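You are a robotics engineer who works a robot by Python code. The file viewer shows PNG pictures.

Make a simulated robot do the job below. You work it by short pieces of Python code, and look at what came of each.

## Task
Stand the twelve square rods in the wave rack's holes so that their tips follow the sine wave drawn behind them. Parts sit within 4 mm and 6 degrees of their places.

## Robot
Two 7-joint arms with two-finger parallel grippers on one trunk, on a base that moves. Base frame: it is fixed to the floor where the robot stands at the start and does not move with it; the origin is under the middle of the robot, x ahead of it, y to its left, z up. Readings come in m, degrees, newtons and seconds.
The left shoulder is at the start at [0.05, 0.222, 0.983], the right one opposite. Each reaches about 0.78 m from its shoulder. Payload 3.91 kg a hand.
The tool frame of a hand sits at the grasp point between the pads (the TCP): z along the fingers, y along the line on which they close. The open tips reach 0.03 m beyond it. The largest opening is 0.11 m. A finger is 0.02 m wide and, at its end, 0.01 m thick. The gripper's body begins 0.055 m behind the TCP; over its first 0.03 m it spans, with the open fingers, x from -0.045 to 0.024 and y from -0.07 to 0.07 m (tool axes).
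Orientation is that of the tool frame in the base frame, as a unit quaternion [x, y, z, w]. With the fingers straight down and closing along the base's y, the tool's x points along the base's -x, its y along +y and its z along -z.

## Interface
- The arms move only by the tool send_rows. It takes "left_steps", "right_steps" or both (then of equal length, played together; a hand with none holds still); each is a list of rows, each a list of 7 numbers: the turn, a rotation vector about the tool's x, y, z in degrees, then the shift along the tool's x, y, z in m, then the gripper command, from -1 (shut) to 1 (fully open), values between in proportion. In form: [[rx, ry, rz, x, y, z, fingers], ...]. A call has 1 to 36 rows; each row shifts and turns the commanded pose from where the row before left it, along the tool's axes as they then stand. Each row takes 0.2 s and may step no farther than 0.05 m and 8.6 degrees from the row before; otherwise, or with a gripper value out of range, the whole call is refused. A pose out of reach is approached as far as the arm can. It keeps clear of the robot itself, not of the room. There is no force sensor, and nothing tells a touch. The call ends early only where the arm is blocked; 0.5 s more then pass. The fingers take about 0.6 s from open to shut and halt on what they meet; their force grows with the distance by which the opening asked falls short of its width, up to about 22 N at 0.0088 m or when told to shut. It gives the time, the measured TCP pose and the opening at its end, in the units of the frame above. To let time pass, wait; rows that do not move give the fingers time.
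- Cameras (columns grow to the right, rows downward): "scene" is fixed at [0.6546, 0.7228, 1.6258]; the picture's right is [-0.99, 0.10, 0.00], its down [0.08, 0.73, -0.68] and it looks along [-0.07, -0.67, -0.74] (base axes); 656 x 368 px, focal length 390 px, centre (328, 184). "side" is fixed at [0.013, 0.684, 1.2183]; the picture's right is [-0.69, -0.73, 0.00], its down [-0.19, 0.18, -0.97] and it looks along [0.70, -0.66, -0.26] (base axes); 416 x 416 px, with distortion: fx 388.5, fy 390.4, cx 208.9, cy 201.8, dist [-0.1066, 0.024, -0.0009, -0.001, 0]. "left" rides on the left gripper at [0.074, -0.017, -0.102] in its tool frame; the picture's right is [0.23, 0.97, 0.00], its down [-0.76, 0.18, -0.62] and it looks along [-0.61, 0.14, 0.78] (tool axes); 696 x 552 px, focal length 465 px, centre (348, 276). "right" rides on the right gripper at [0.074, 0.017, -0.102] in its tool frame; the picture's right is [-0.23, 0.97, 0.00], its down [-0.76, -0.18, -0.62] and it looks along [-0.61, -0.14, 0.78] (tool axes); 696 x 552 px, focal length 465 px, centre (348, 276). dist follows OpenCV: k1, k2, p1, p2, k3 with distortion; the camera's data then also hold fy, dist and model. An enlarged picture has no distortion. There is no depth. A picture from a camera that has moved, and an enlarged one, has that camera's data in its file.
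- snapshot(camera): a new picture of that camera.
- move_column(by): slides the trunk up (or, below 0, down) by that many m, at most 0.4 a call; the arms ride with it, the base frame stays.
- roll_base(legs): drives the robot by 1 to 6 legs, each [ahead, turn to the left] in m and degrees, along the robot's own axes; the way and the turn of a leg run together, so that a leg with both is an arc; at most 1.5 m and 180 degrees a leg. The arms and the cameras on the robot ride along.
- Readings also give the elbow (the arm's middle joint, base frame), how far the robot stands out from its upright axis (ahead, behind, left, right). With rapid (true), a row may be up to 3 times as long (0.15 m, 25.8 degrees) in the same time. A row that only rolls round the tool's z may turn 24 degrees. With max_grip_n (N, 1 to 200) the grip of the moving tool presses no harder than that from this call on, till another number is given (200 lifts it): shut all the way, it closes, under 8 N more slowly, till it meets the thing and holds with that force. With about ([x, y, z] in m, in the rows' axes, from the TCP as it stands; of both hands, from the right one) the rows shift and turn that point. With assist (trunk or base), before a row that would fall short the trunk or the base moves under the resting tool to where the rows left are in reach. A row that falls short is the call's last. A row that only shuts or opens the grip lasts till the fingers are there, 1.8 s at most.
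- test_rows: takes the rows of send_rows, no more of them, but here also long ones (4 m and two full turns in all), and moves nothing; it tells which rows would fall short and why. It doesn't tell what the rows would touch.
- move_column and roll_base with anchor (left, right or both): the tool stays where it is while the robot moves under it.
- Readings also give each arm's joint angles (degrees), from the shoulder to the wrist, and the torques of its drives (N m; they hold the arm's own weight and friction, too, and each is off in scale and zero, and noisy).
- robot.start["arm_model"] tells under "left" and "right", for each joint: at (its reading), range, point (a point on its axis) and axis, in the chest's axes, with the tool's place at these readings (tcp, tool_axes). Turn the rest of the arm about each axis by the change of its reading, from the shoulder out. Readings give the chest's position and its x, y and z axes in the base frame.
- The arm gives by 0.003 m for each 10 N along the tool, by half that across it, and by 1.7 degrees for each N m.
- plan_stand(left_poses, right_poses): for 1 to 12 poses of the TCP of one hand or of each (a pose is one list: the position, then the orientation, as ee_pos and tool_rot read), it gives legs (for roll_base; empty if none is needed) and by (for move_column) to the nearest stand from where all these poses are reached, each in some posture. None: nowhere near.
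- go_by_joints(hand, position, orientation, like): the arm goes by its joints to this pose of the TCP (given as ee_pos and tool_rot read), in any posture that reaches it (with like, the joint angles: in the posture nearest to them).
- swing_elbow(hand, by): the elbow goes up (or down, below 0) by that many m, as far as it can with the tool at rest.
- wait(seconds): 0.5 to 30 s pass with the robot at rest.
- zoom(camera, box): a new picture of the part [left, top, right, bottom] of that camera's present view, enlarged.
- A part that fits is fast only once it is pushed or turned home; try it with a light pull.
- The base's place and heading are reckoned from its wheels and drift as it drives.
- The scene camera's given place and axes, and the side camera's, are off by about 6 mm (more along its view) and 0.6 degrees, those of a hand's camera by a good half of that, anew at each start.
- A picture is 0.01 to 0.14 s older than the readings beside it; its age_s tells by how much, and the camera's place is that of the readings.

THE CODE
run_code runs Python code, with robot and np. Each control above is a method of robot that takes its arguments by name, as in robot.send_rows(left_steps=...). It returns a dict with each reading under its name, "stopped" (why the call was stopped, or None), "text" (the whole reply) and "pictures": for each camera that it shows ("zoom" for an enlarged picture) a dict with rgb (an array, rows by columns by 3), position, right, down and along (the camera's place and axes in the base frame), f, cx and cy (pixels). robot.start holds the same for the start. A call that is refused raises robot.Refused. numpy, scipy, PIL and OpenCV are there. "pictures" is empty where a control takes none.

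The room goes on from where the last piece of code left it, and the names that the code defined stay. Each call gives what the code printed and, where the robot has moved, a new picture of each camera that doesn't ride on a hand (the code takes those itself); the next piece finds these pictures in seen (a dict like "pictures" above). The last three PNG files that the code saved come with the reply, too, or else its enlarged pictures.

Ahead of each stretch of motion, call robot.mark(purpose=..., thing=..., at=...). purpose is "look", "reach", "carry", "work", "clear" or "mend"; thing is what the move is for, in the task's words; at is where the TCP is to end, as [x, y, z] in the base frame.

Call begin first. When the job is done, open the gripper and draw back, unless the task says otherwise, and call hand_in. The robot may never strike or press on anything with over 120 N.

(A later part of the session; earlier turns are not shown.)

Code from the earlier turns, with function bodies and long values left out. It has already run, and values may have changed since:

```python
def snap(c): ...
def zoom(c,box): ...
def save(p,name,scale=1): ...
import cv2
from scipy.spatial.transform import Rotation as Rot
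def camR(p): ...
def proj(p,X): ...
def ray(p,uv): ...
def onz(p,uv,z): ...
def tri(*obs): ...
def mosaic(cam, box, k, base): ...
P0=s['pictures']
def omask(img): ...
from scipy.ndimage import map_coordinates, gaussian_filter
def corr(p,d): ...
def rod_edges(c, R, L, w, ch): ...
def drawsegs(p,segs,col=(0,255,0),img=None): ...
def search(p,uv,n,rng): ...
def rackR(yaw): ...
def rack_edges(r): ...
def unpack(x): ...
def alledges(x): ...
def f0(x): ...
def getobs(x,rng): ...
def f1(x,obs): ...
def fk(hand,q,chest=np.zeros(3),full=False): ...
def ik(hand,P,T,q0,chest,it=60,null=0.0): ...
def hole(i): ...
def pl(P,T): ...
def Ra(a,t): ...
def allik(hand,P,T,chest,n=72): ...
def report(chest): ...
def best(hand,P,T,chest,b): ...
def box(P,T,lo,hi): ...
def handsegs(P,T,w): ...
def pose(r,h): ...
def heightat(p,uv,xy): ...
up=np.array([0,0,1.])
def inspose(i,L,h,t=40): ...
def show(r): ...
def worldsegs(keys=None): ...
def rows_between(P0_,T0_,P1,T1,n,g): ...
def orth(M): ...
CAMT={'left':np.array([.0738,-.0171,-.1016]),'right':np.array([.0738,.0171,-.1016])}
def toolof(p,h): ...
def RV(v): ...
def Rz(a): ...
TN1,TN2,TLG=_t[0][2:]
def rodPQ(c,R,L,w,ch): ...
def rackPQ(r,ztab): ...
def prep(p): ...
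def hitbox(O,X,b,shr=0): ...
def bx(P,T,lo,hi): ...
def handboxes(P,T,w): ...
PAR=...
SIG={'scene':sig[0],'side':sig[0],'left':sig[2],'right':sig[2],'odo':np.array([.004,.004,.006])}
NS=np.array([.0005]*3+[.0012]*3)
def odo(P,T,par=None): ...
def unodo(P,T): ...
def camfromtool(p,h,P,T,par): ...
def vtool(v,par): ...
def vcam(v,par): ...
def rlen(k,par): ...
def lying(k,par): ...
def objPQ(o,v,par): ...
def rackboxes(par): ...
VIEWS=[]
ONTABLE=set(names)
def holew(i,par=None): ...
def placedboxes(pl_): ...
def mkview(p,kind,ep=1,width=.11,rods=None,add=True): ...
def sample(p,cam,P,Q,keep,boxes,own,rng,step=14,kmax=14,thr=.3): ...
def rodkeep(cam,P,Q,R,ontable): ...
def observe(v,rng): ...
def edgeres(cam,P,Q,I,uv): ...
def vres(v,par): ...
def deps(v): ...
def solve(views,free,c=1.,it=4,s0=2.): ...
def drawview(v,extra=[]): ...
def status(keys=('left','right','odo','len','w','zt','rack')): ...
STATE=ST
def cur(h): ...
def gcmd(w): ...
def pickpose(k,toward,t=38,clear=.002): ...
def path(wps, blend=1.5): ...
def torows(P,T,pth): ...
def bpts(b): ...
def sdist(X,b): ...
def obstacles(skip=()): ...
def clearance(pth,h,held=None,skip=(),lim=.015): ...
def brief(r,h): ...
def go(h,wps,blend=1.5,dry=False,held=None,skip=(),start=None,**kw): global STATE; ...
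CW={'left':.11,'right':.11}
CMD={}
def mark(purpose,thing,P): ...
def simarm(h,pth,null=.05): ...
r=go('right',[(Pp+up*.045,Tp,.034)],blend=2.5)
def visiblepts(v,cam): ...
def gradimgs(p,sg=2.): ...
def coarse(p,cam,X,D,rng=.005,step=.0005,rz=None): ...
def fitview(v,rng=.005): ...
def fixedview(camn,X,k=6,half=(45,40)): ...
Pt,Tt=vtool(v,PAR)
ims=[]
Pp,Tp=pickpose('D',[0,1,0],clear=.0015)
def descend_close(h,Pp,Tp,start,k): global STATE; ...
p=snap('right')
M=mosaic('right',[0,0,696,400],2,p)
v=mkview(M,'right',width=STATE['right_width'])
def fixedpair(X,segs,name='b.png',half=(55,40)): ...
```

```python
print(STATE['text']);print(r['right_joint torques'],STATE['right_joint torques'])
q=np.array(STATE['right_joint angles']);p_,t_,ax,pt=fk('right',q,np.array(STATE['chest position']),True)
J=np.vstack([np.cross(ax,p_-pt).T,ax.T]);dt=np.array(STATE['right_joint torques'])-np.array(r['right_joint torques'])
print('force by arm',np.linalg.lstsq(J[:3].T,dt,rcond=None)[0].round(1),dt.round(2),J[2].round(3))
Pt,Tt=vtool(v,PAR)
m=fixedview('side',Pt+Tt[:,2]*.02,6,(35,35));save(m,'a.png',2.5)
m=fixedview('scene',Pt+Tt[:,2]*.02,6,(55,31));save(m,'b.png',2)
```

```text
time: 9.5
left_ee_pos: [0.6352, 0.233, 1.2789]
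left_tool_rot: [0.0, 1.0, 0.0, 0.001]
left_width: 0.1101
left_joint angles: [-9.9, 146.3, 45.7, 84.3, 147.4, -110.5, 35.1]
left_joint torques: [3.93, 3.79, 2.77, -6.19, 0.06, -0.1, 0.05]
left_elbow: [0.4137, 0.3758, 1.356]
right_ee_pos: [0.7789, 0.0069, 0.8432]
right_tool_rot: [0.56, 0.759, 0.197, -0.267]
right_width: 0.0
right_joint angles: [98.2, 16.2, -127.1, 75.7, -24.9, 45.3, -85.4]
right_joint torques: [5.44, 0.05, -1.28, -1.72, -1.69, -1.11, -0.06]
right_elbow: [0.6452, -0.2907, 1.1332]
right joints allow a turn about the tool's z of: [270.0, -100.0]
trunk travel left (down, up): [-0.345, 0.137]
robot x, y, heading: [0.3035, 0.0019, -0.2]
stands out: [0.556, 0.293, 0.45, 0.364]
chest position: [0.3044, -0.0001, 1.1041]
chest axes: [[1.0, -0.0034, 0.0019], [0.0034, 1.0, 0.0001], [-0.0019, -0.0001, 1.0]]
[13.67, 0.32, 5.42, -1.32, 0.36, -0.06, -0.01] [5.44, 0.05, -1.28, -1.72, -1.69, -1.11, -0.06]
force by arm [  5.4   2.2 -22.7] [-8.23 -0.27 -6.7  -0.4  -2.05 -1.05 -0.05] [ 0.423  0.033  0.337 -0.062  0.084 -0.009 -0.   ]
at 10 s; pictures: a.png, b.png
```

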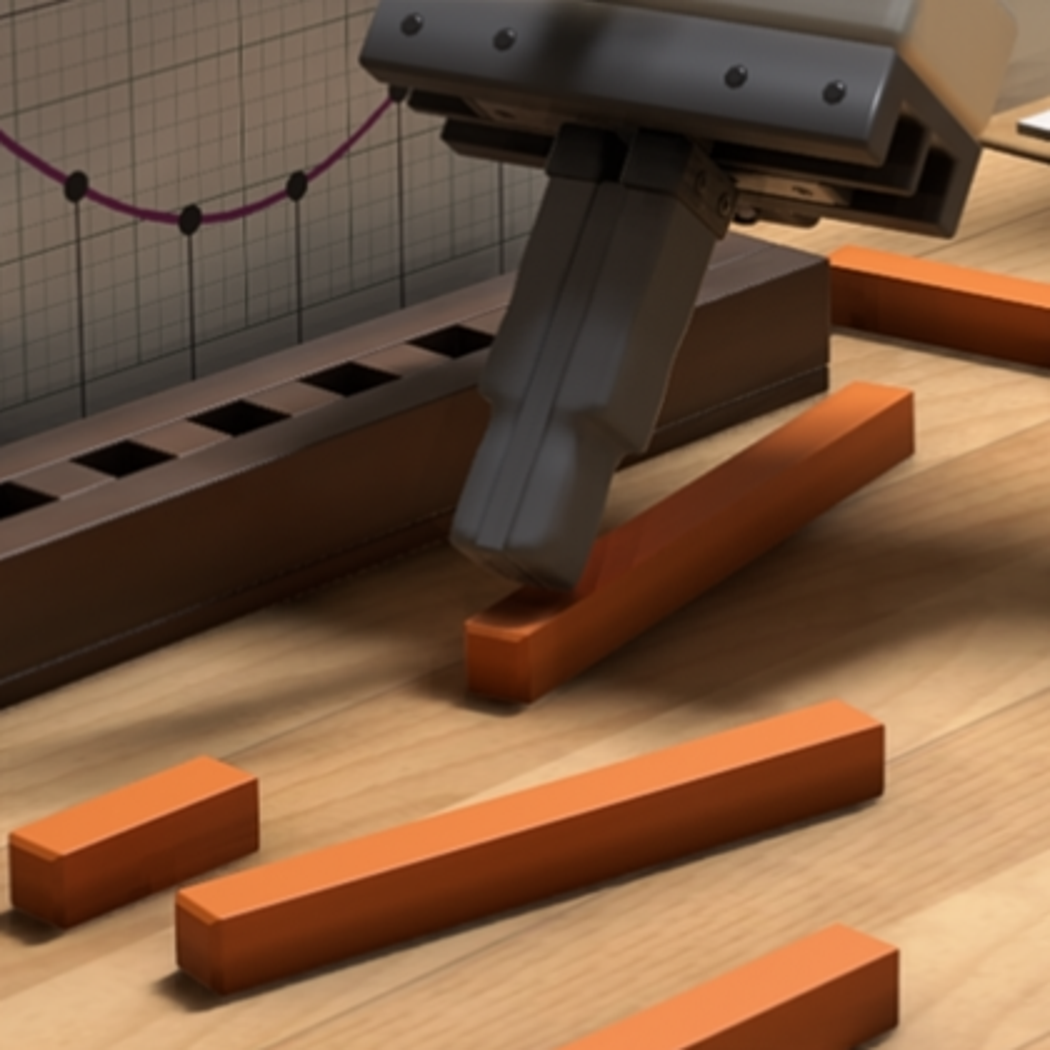

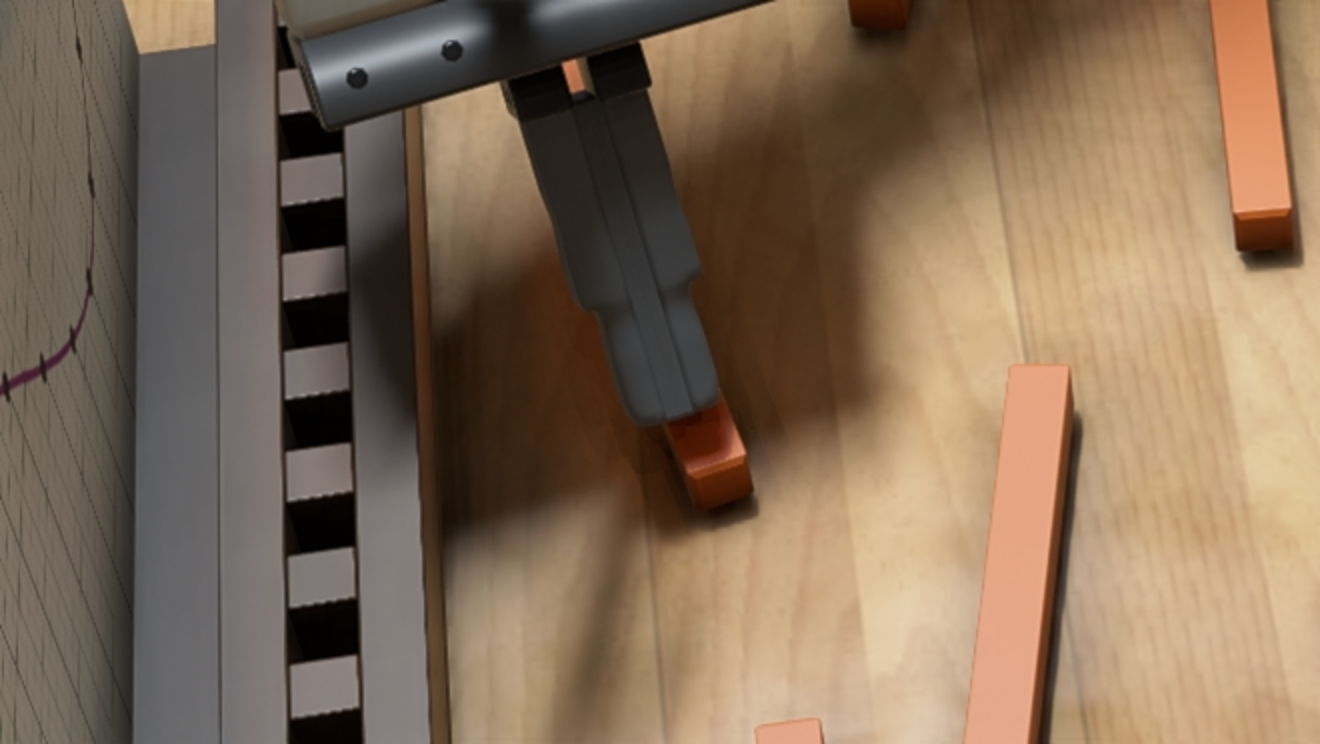

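```python
d=lying('D',PAR)[1][:,0];oldD=PAR['D'].copy()
hb=handboxes(*vtool(v,PAR),0.0)
def fixedraw(camn,X,k=6,half=(55,40)):
    b=P0[camn];u=proj(corr(b,PAR[camn]),X)
    return mosaic(camn,[u[0]-half[0],u[1]-half[1],u[0]+half[0],u[1]+half[1]],k,b)
def refit_rod(k,views,guess,rng=.008):
    # the old views keep the old place under another name
    for w_ in VIEWS:
        if k in w_['rods']: w_['rods'].remove(k);w_['obs'].pop(k,None)
    PAR[k]=np.array(guess,float)
    for w_ in views: w_['rods']=sorted(set(w_['rods'])|{k})
    for r_ in(10,6,3,2.5):
        for w_ in views:observe(w_,r_)
        sd_=solve(views,[k],c=r_/3,it=3)
    print(k,PAR[k].round(4),sd_[k].round(4))
fv=[mkview(fixedraw(c,Pp-d*.03),c,add=False) for c in('scene','side')]
for w_ in fv:w_['extra']=hb
refit_rod('D',fv,np.r_[oldD[:2]-d[:2]*.035,oldD[2]]);ONTABLE.add('D')
print((PAR['D']-oldD)[:2]@d[:2],np.degrees(PAR['D'][2]-oldD[2]))
save(np.hstack([drawview(w_)[:470] for w_ in fv]),'a.png')
Pp2,Tp2=pickpose('D',[0,1,0],t=32,clear=.001)
print(clearance([(Pp2+up*.02,Tp2,.03),(Pp2,Tp2,.03)],'right',None,('D',),.03))
```

```text
D [ 0.7876 -0.0367  1.8708] [0.0005 0.0009 0.0054]
-0.03319114976073199 0.34256361702672916
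{'fing-table': (np.float64(1.0), 1.0), 'fing-rack': (np.float64(17.0), 1.0), 'body-rack': (np.float64(29.6), 1.0)}
at 10 s; pictures: a.png
```

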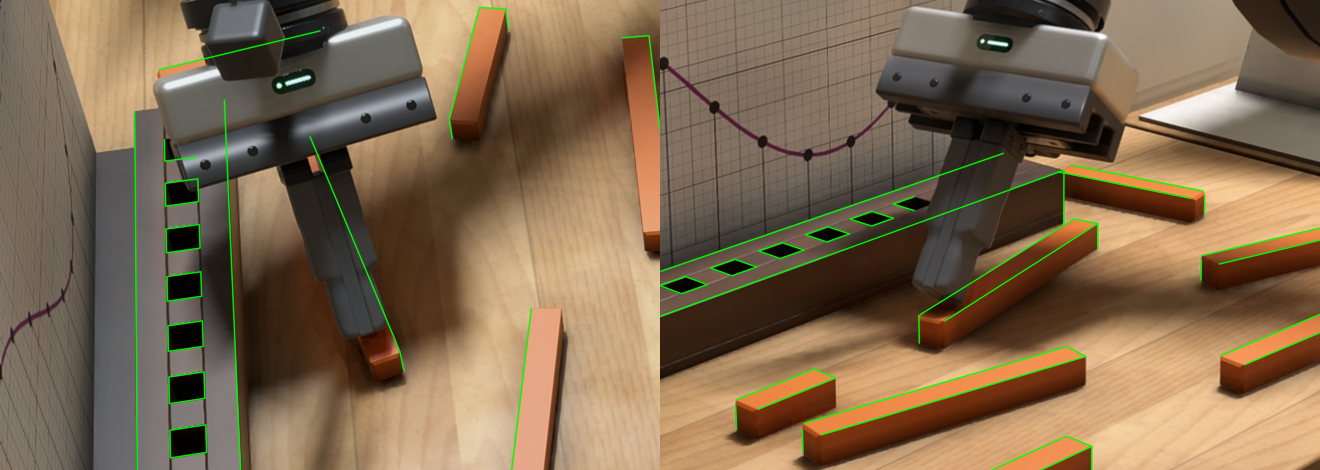

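```python
Pp2,Tp2=pickpose('D',[0,1,0],t=38,clear=.001)
mark('mend','152 mm rod for hole 4',Pp2)
r=go('right',[(Pp+up*.022,Tp,0.,.022),(Pp2+up*.024,Tp2,.028,.02)],start=(Pp,Tp),skip=('D',))
def look(h,k=2,box=(0,0,696,400),rng=.004,extra=[],add=True):
    p=snap(h);v=mkview(mosaic(h,list(box),k,p),h,width=STATE[h+'_width'],add=add);v['extra']=extra
    fitview(v,rng);return v
v=look('right')
save(drawview(v,handsegs(*vtool(v,PAR),STATE['right_width'])[:24]+list(zip(*objPQ('D',v,PAR)))),'a.png')
```

```text
5 rows; every row is in reach {'fing-table': (np.float64(1.5), 0.0)}
t 11.0 stop None right [0.7842, -0.0269, 0.8559] w 0.0281 q [101.2, 20.8, -128.6, 78.2, -24.1, 47.5, -87.6] elbow [0.6346, -0.3142, 1.1476] chest [0.3064, 0.0002, 1.1036]
  off mm [ 1.4 -0.2  0.9] deg [ 0.24 -0.    0.01]
coarse [ 1.4 -0.4 -1.2] 0.287 fit [-1.   0.5  0.9 -2.2  0.2  1.4] 94 0.28
at 11 s; pictures: scene, side, a.png
```

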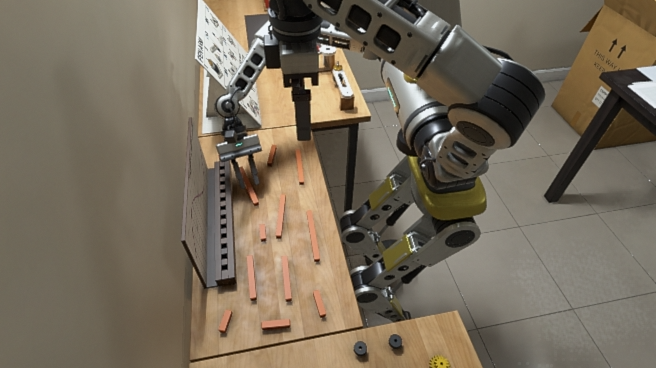

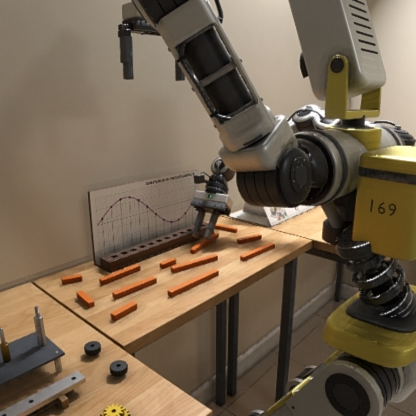

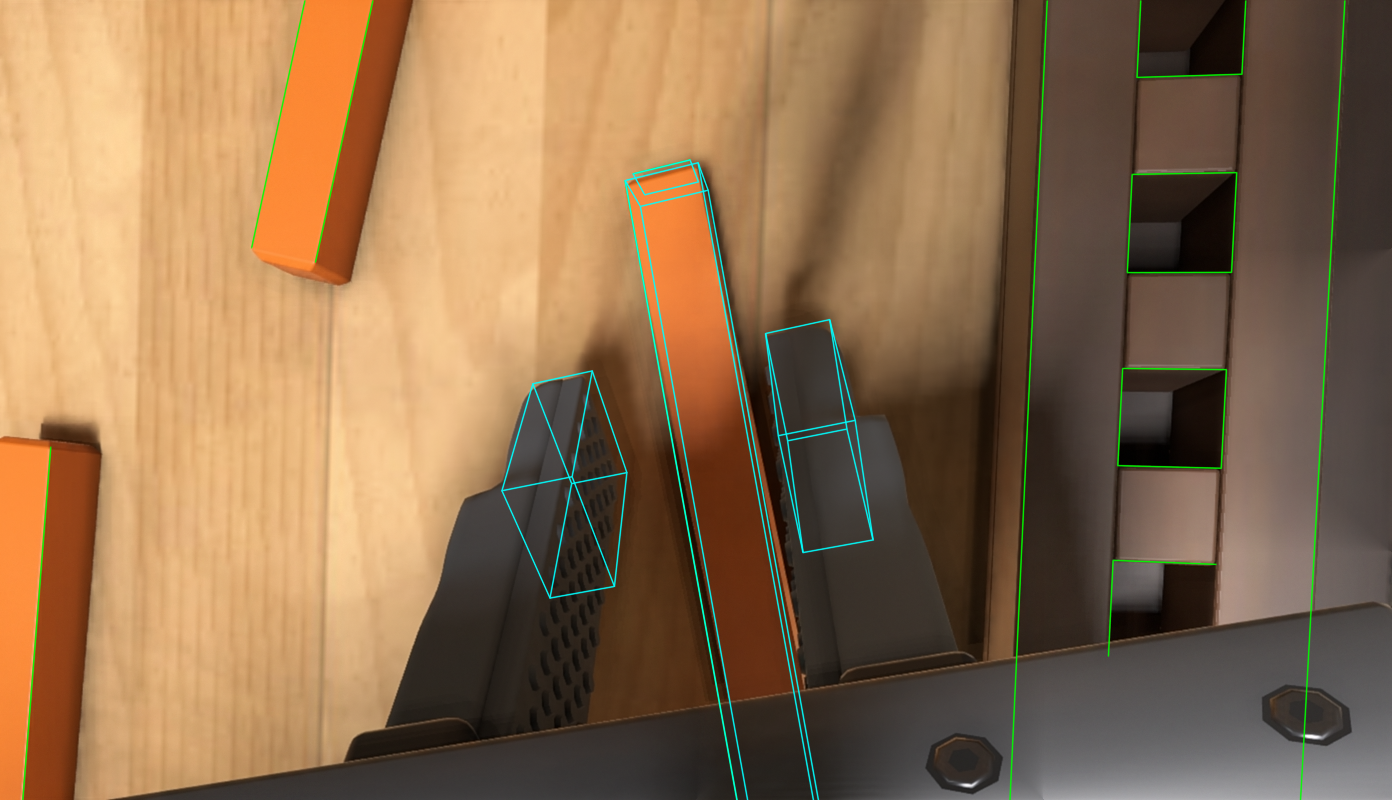

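```python
for r_ in(8,4,2.5):
    observe(v,r_);solve([v],['D'],c=r_/3,it=2)
sd=solve(VIEWS,list(PAR),c=.7,it=3);status(('right','zt','rack','w'))
Pp,Tp=pickpose('D',[0,1,0],t=38,clear=.001)
mark('reach','152 mm rod for hole 4',Pp)
r=go('right',[(Pp,Tp,.024,.02)],start=vtool(v,PAR),skip=('D',))
print(r['right_joint torques'])
v=look('right');Pt,Tt=vtool(v,PAR);print('corner above table',((Pt+Tt@[-.01,0,.03])[2]-PAR['zt'][0])*1000,'rod in tool',(lying('D',PAR)[0]-Pt)@Tt)
save(drawview(v,handsegs(Pt,Tt,STATE['right_width'])[:24]+list(zip(*objPQ('D',v,PAR)))),'a.png')
m=fixedview('side',Pt+Tt[:,2]*.02,6,(35,35));save(m,'b.png',2.5)
```

```text
right [ 1.01  1.4  -1.77  3.95 -4.21  2.91] +- [1.09 1.06 1.46 1.57 1.81 1.94]
zt [799.75] +- [1.56]
rack [848.13  71.09  82.23 829.45  29.97  15.14 389.22  42.92] +- [1.33 1.31 2.49 1.56 0.05 0.06 0.57 0.13]
w [13.84  1.45] +- [0.07 0.33]
[('v0', 306, 0.24), ('v1', 363, 0.16), ('v2', 142, 0.09), ('v3', 87, 0.19), ('v4', 316, 0.18), ('v5', 202, 0.17), ('v6', 113, 0.2), ('v7', 75, 0.3), ('v8', 97, 0.29)]
3 rows; every row is in reach {'fing-table': (np.float64(1.0), 3.0)}
t 12.0 stop None right [0.7848, -0.0288, 0.8308] w 0.0281 q [97.4, 19.7, -128.4, 75.1, -25.2, 47.8, -89.8] elbow [0.6406, -0.3092, 1.1282] chest [0.3064, 0.0002, 1.1037]
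  off mm [ 0.5 -1.2  0.3] deg [-0.23  0.07 -0.04]
[13.31, 0.18, 5.43, -1.29, 0.45, -0.04, 0.01]
coarse [ 0.4  0.6 -0.1] 0.293 fit [-0.4 -0.2  0.1 -3.3 -0.  -2.3] 85 0.25
corner above table 0.5014525807374159 rod in tool [-0.02165499  0.00020125  0.01283237]
at 12 s; pictures: scene, side, a.png, b.png
```

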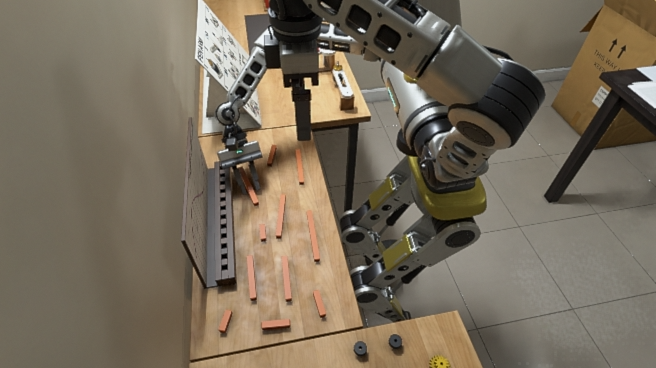

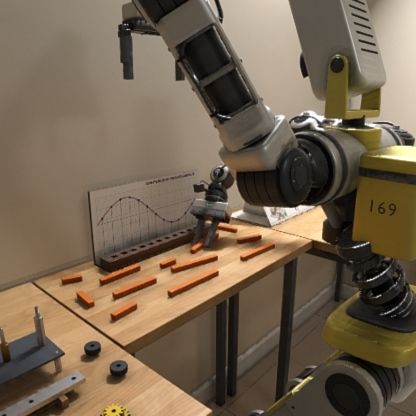

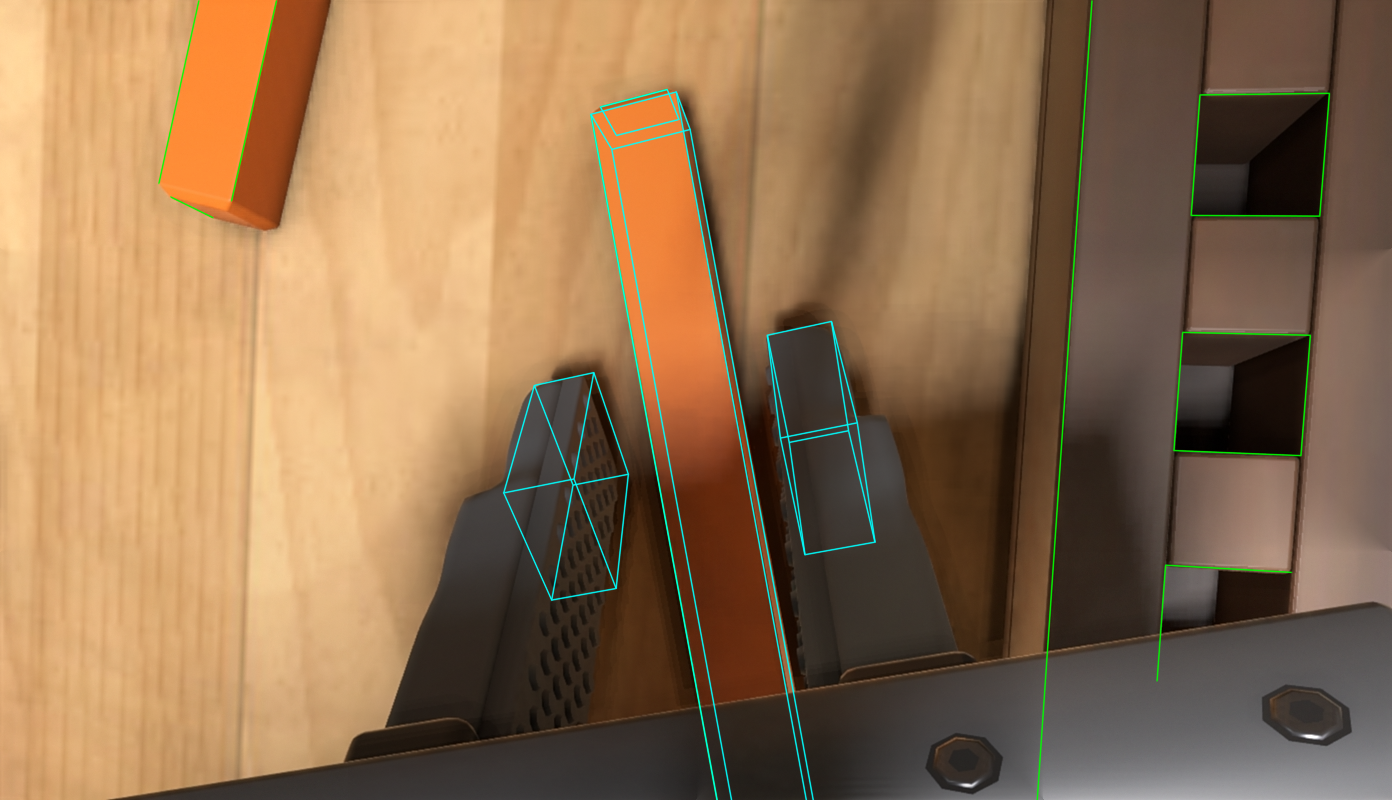

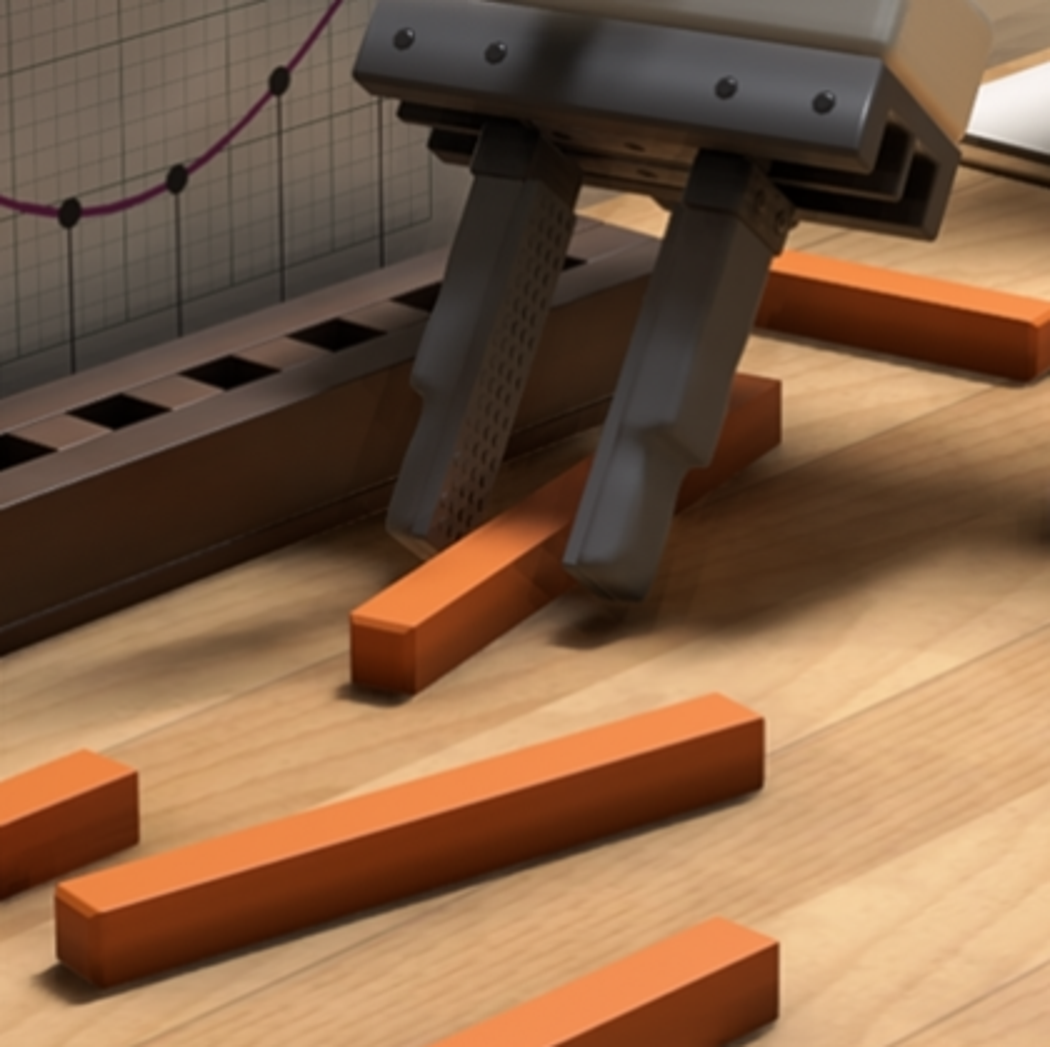

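```python
STATE=robot.send_rows(right_steps=[[0,0,0,0,0,0,-1]],max_grip_n=7);CW['right']=0.;brief(STATE,'right');print(STATE['right_joint torques'])
ONTABLE.discard('D')
v=look('right',extra=[(*lying('D',PAR),np.array([.08,.009,.009]))]);Pt,Tt=vtool(v,PAR);print('corner above table',((Pt+Tt@[-.01,0,.03])[2]-PAR['zt'][0])*1000)
save(drawview(v,handsegs(Pt,Tt,STATE['right_width'])[:24]+list(zip(*objPQ('D',v,PAR)))),'a.png')
m=fixedview('side',Pt+Tt[:,2]*.02,6,(35,35));save(m,'b.png',2.5)
```

```text
t 13.1 stop None right [0.7849, -0.0288, 0.831] w 0.0138 q [97.4, 19.7, -128.4, 75.1, -25.2, 47.8, -89.8] elbow [0.6406, -0.3092, 1.1282] chest [0.3064, 0.0002, 1.1036]
[13.94, -0.42, 5.27, -1.34, 0.44, -0.04, 0.07]
coarse [ 0.5  0.1 -0.1] 0.289 fit [-0.1 -0.1 -0.3 -0.4  2.8 -1.5] 59 0.36
corner above table 0.38980604427563126
at 13 s; pictures: scene, side, a.png, b.png
```

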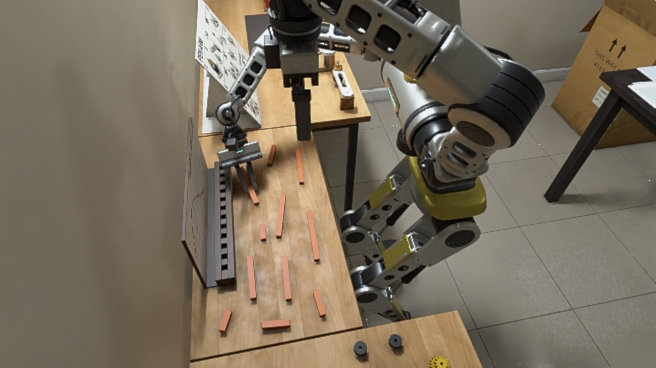

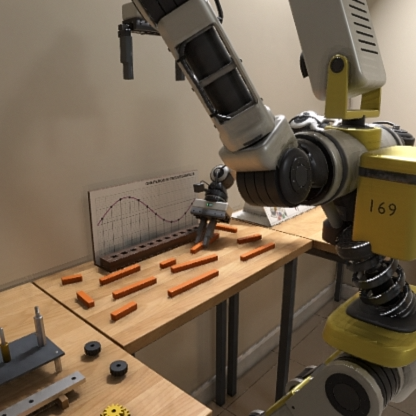

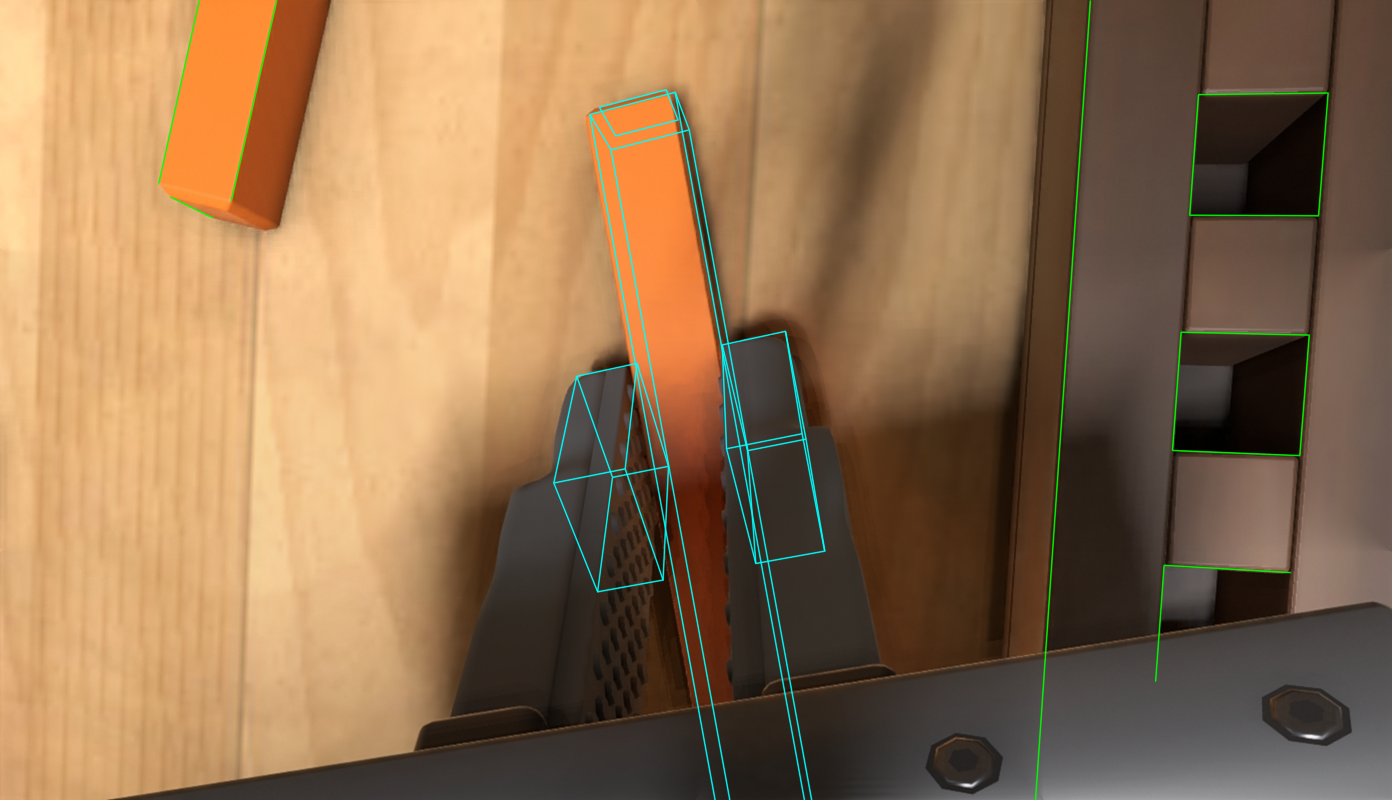

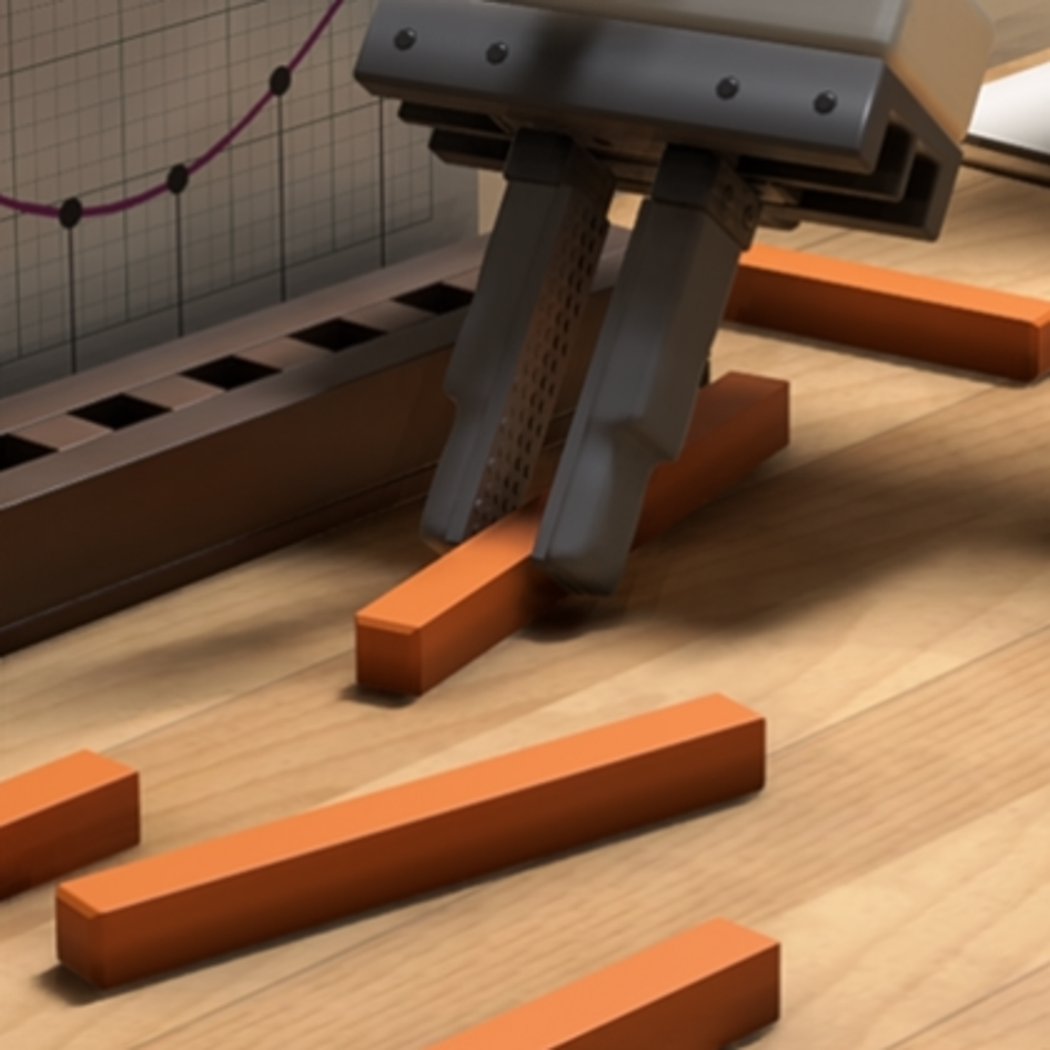

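```python
def torows(P,T,pth,w0=None):
    rows=[];wl=pth[0][2] if w0 is None else w0;wend=pth[-1][2]
    for Pn,Tn,w_ in pth:
        if abs(w_-wend)<1e-6 or (abs(w_-wl)>=.006 and abs(w_-wend)>=.006): wl=w_
        rows.append([float(v) for v in np.r_[np.degrees(Rot.from_matrix(T.T@Tn).as_rotvec()),T.T@(Pn-P),gcmd(wl)]]);P,T=Pn,Tn
    return rows
def go(h,wps,blend=1.5,dry=False,held=None,skip=(),start=None,pre=[],post=[],**kw):
    global STATE
    P,T=cur(h) if start is None else start
    w0=CW[h];pth=path([(P,T,w0)]+wps,blend);rows=pre+torows(P,T,pth,w0)+post
    t=robot.test_rows(**{h+'_steps':rows})['text'] if len(rows)<=36 else 'too long'
    print(len(rows),'rows;',t,{k:(float(a),b) for k,(a,b) in clearance([(P,T,w0)]+pth,h,held,skip).items()})
    if dry:return pth
    assert t=='every row is in reach'
    STATE=robot.send_rows(**{h+'_steps':rows},**kw);CW[h]=wps[-1][2];brief(STATE,h);CMD[h]=wps[-1][:2]
    Pm,Tm=cur(h);print('  off mm',((Pm-wps[-1][0])*1000).round(1),'deg',np.degrees(Rot.from_matrix(Tm@wps[-1][1].T).as_rotvec()).round(2))
    return STATE
def rodobs(v,c,R,L,rng,boxes):
    cam=vcam(v,PAR);P,Q=rodPQ(c,R,L,*PAR['w']);keep=rodkeep(cam,P,Q,R,False)
    vv=cam['position']-(P+Q)/2;vv/=np.linalg.norm(vv,axis=1)[:,None];a=(vv*(TN1@R.T)).sum(1);b=(vv*(TN2@R.T)).sum(1)
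    keep|=TLG&(np.maximum(a,b)>.5)
    return sample(v['p'],cam,P,Q,keep,boxes,[],rng,step=8,kmax=40)
def fitrod(views,c,R,L,sg,boxes,piv=None,rngs=(12,6,3,2.5),s0=1.5):
    # 6 dof in the rod's own axes (along, side, up), with prior sg, turning about piv
    piv=c if piv is None else piv
    def ps(d): Rn=R@RV(d[3:]);return piv+Rn@R.T@(c-piv)+R@d[:3],Rn
    d=np.zeros(6)
    for rng in rngs:
        ob=[(vcam(v,PAR),*rodobs(v,*ps(d),L,rng,boxes)) for v in views]
        def f(d):
            P,Q=rodPQ(*ps(d),L,*PAR['w']);return np.concatenate([edgeres(cam,P,Q,I,uv) for cam,I,uv in ob if len(I)])
        for _ in range(4):
            r=f(d);J=np.stack([(f(d+np.eye(6)[j]*1e-6)-r)/1e-6 for j in range(6)],1);w_=1/(1+(r/(rng/3))**2)/s0**2
            H=J.T@(J*w_[:,None])+np.diag(1/sg**2);d=d-np.linalg.solve(H,J.T@(r*w_)+d/sg**2)
    print('  rod fit d',(d[:3]*1000).round(2),np.degrees(d[3:]).round(2),'sd',(np.sqrt(np.diag(np.linalg.inv(H)))*1000).round(1),[len(o[1]) for o in ob],np.median(np.abs(r)).round(2))
    return ps(d)
def record_grasp(k,v):
    Pt,Tt=vtool(v,PAR);c,R=lying(k,PAR)
    if R[:,0]@Tt[:,0]<0:R=R@np.diag([-1,-1,1.])
    L=rlen(k,PAR);c,R=fitrod([v],c,R,L,np.array([.002,.002,.00005,.0005,.0005,.02]),handboxes(Pt,Tt,.014),piv=Pt+Tt@[-.004,0,.024])
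    held=(Tt.T@(c-Pt),Tt.T@R,L);print('  in tool',(held[0]*1000).round(2),held[1].round(4).tolist());return held
HELD=record_grasp('D',v)
def target(i,held,hgt):
    # rod axes: x toward its bottom end, z = face that lay on top (toward the robot)
    f=Rz(PAR['rack'][2])[:,0];R=np.c_[-up,np.cross(-f,-up),-f];c=holew(i)+up*(hgt+held[2]/2)
    T=R@held[1].T;return c-T@held[0],T
def heldsegs(v,held):
    Pt,Tt=vtool(v,PAR);return list(zip(*rodPQ(Pt+Tt@held[0],Tt@held[1],held[2],*PAR['w'])))
save(drawview(v,heldsegs(v,HELD)),'a.png')
FW=Rz(PAR['rack'][2])[:,0]
def carrywps(P,T,i,held,hov=.008,lift=.04,back=.035,upv=.022):
    Ph,Th=target(i,held,hov);rv=Rot.from_matrix(T.T@Th).as_rotvec()
    return [(P+up*lift,T@RV(rv*.04),0.,.025),(Ph-FW*back+up*upv,Th,0.),(Ph,Th,0.,.02)]
wps=carrywps(*vtool(v,PAR),4,HELD)
pth=go('right',wps,blend=2,start=vtool(v,PAR),held=HELD,dry=True);simarm('right',pth[::2])
```

```text
rod fit d [-0.05  0.9   0.  ] [ 0.   -0.   -0.12] sd [0.1 0.  0.  0.5 0.5 1.3] [69] 0.06
  in tool [-21.58  -0.97  12.68] [[0.7882, -0.0019, 0.6154], [0.0021, -1.0, -0.0058], [0.6154, 0.0059, -0.7882]]
20 rows; every row is in reach {'fing-table': (0.3, 0.0), 'rod-table': (-0.1, 0.0), 'rod-rack': (8.0, 20.0)}
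[  95.   22. -123.   75.  -33.   50.  -86.] 0.0 [ 0.64 -0.32  1.12]
[  99.   22. -119.   79.  -42.   52.  -80.] 0.0 [ 0.64 -0.32  1.14]
[ 102.   18. -118.   82.  -55.   52.  -75.] 0.0 [ 0.64 -0.3   1.15]
[ 104.   12. -117.   85.  -69.   52.  -70.] 0.0 [ 0.64 -0.27  1.17]
[ 106.    7. -116.   86.  -82.   55.  -65.] 0.0 [ 0.64 -0.24  1.18]
[ 107.    1. -115.   87.  -94.   59.  -63.] 0.0 [ 0.64 -0.21  1.18]
[ 107.   -5. -115.   88. -106.   64.  -63.] 0.0 [ 0.64 -0.18  1.18]
[ 107.  -10. -115.   88. -117.   69.  -65.] 0.0 [ 0.64 -0.15  1.18]
[ 105.  -15. -116.   85. -126.   72.  -68.] 0.0 [ 0.63 -0.13  1.17]
[ 100.  -15. -116.   79. -130.   70.  -73.] 0.0 [ 0.64 -0.13  1.14]
at 13 s; pictures: scene, side, a.png
```

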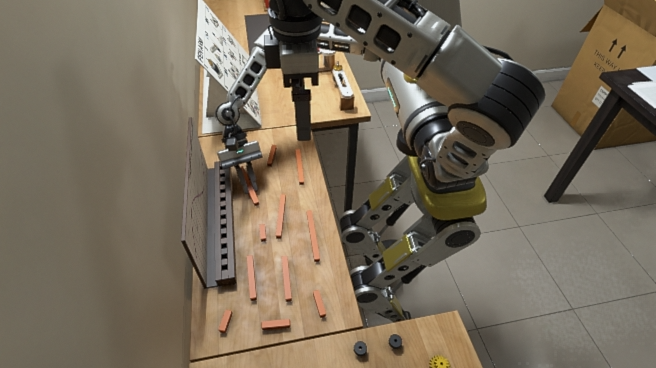

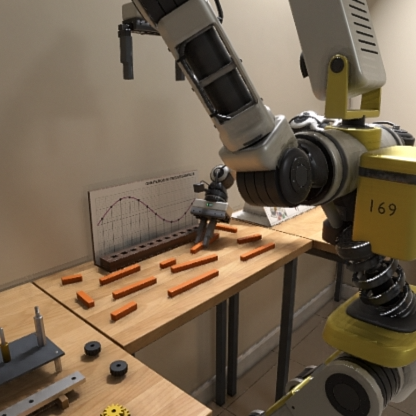

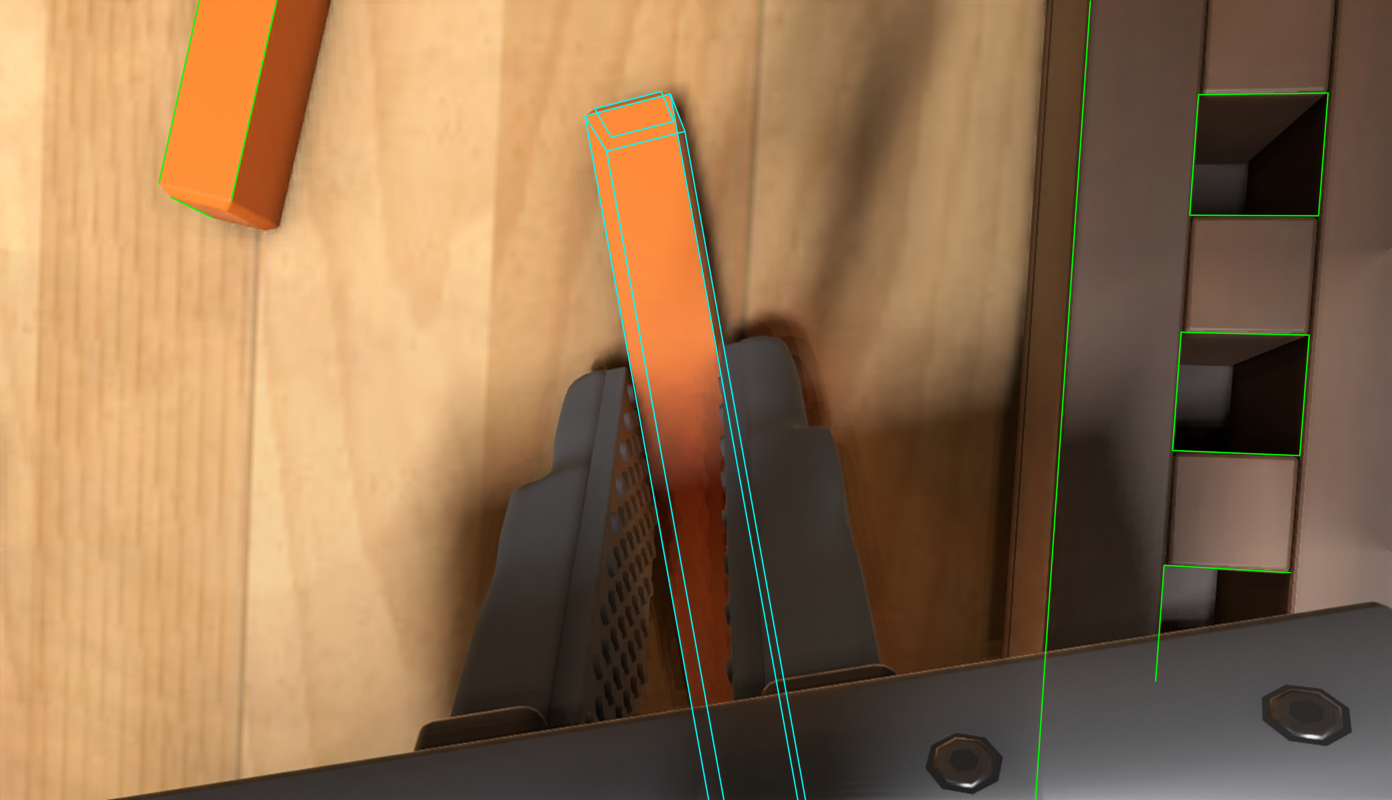

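```python
MU={}
def solve(views,free,c=1.,it=4,s0=2.):
    free=[k for k in free if k in PAR];off={};n=0
    for k in free:off[k]=n;n+=len(PAR[k])
    for _ in range(it):
        H=np.eye(n)*1e2;g=np.zeros(n)
        for v in views:
            r=vres(v,PAR);J=np.zeros((len(r),n));D=deps(v)
            for k in free:
                if k not in D:continue
                for j in range(len(PAR[k])):
                    PAR[k][j]+=1e-6;J[:,off[k]+j]=(vres(v,PAR)-r)/1e-6;PAR[k][j]-=1e-6
            w_=1/(1+(r/c)**2)/s0**2;H+=J.T@(J*w_[:,None]);g+=J.T@(r*w_);v['r']=r
        for k in free:
            if k in SIG:
                i=off[k]+np.arange(len(PAR[k]));H[i,i]+=1/SIG[k]**2;g[i]+=(PAR[k]-MU.get(k,0))/SIG[k]**2
        d=-np.linalg.solve(H,g)
        for k in free:PAR[k]+=d[off[k]:off[k]+len(PAR[k])]
    sd=np.sqrt(np.diag(np.linalg.inv(H)));return {k:sd[off[k]:off[k]+len(PAR[k])] for k in free}
def resolve(keys=('left','right','odo','zt','rack','w')):
    global sd
    sd=solve(VIEWS,[k for k in PAR if k!='tmp'],c=.7,it=3)
    for k in keys:print(' ',k,(PAR[k]*1000).round(2),'+-',(sd[k]*1000).round(1))
# the gripped rod is centred between the fingers: that pins the camera's sideways offset
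MU['right']=np.array([0,PAR['right'][1]+.0009,0,0,0,0]);SIG['right']=SIG['right'].copy();SIG['right'][1]=.0002
resolve();VG=v;HELD=record_grasp('D',VG)
wps=carrywps(*vtool(v,PAR),4,HELD,hov=.009)
mark('carry','152 mm rod to hole 4',target(4,HELD,-.024)[0])
r=go('right',wps,blend=2,start=vtool(v,PAR),held=HELD)
def heldbox(h,held): P,T=cur(h);return (P+T@held[0],T@held[1],np.array([held[2]/2+.001,.008,.008]))
v=look('right',extra=[heldbox('right',HELD)],rng=.005)
save(drawview(v,heldsegs(v,HELD)),'a.png')
fixedpair(holew(4)+up*.05,heldsegs(v,HELD)+list(zip(*rackPQ(PAR['rack'],PAR['zt'][0]))))
```

```text
left [ 4.   -1.    4.41 -1.78  4.94 -2.8 ] +- [1.2 1.4 1.4 1.7 2.  2.1]
  right [ 0.66  2.28 -1.18  4.6  -4.52  3.21] +- [1.  0.2 1.2 1.4 1.6 1.9]
  odo [ 1.85 -1.26  1.54] +- [1.  1.1 1.5]
  zt [799.1] +- [1.3]
  rack [848.8   71.56  82.41 828.85  29.97  15.13 389.19  42.98] +- [1.1 1.1 2.5 1.3 0.  0.  0.5 0.1]
  w [13.85  1.42] +- [0.1 0.3]
  rod fit d [-0.11  1.08  0.  ] [ 0.   0.  -0.2] sd [0.1 0.  0.  0.5 0.5 1.2] [77] 0.07
  in tool [-22.02  -0.22  13.33] [[0.7884, -0.0003, 0.6151], [0.0022, -1.0, -0.0033], [0.6151, 0.0039, -0.7884]]
20 rows; every row is in reach {'fing-table': (1.1, 0.0), 'rod-table': (-0.1, 0.0), 'rod-rack': (9.0, 20.0)}
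t 17.6 stop None right [0.8169, 0.1451, 0.9065] w 0.0138 q [101.8, -16.6, -118.9, 78.0, -128.1, 67.4, -71.3] elbow [0.6306, -0.1217, 1.1506] chest [0.3066, -0.0014, 1.1038]
  off mm [-0.1  0.1  1.3] deg [-0.18 -0.22 -0.14]
coarse [ 1.9 -1.7  0.2] 0.297 fit [-0.4  1.7 -0.5  1.   3.9 -1.2] 84 0.33
at 18 s; pictures: scene, side, a.png, b.png
```

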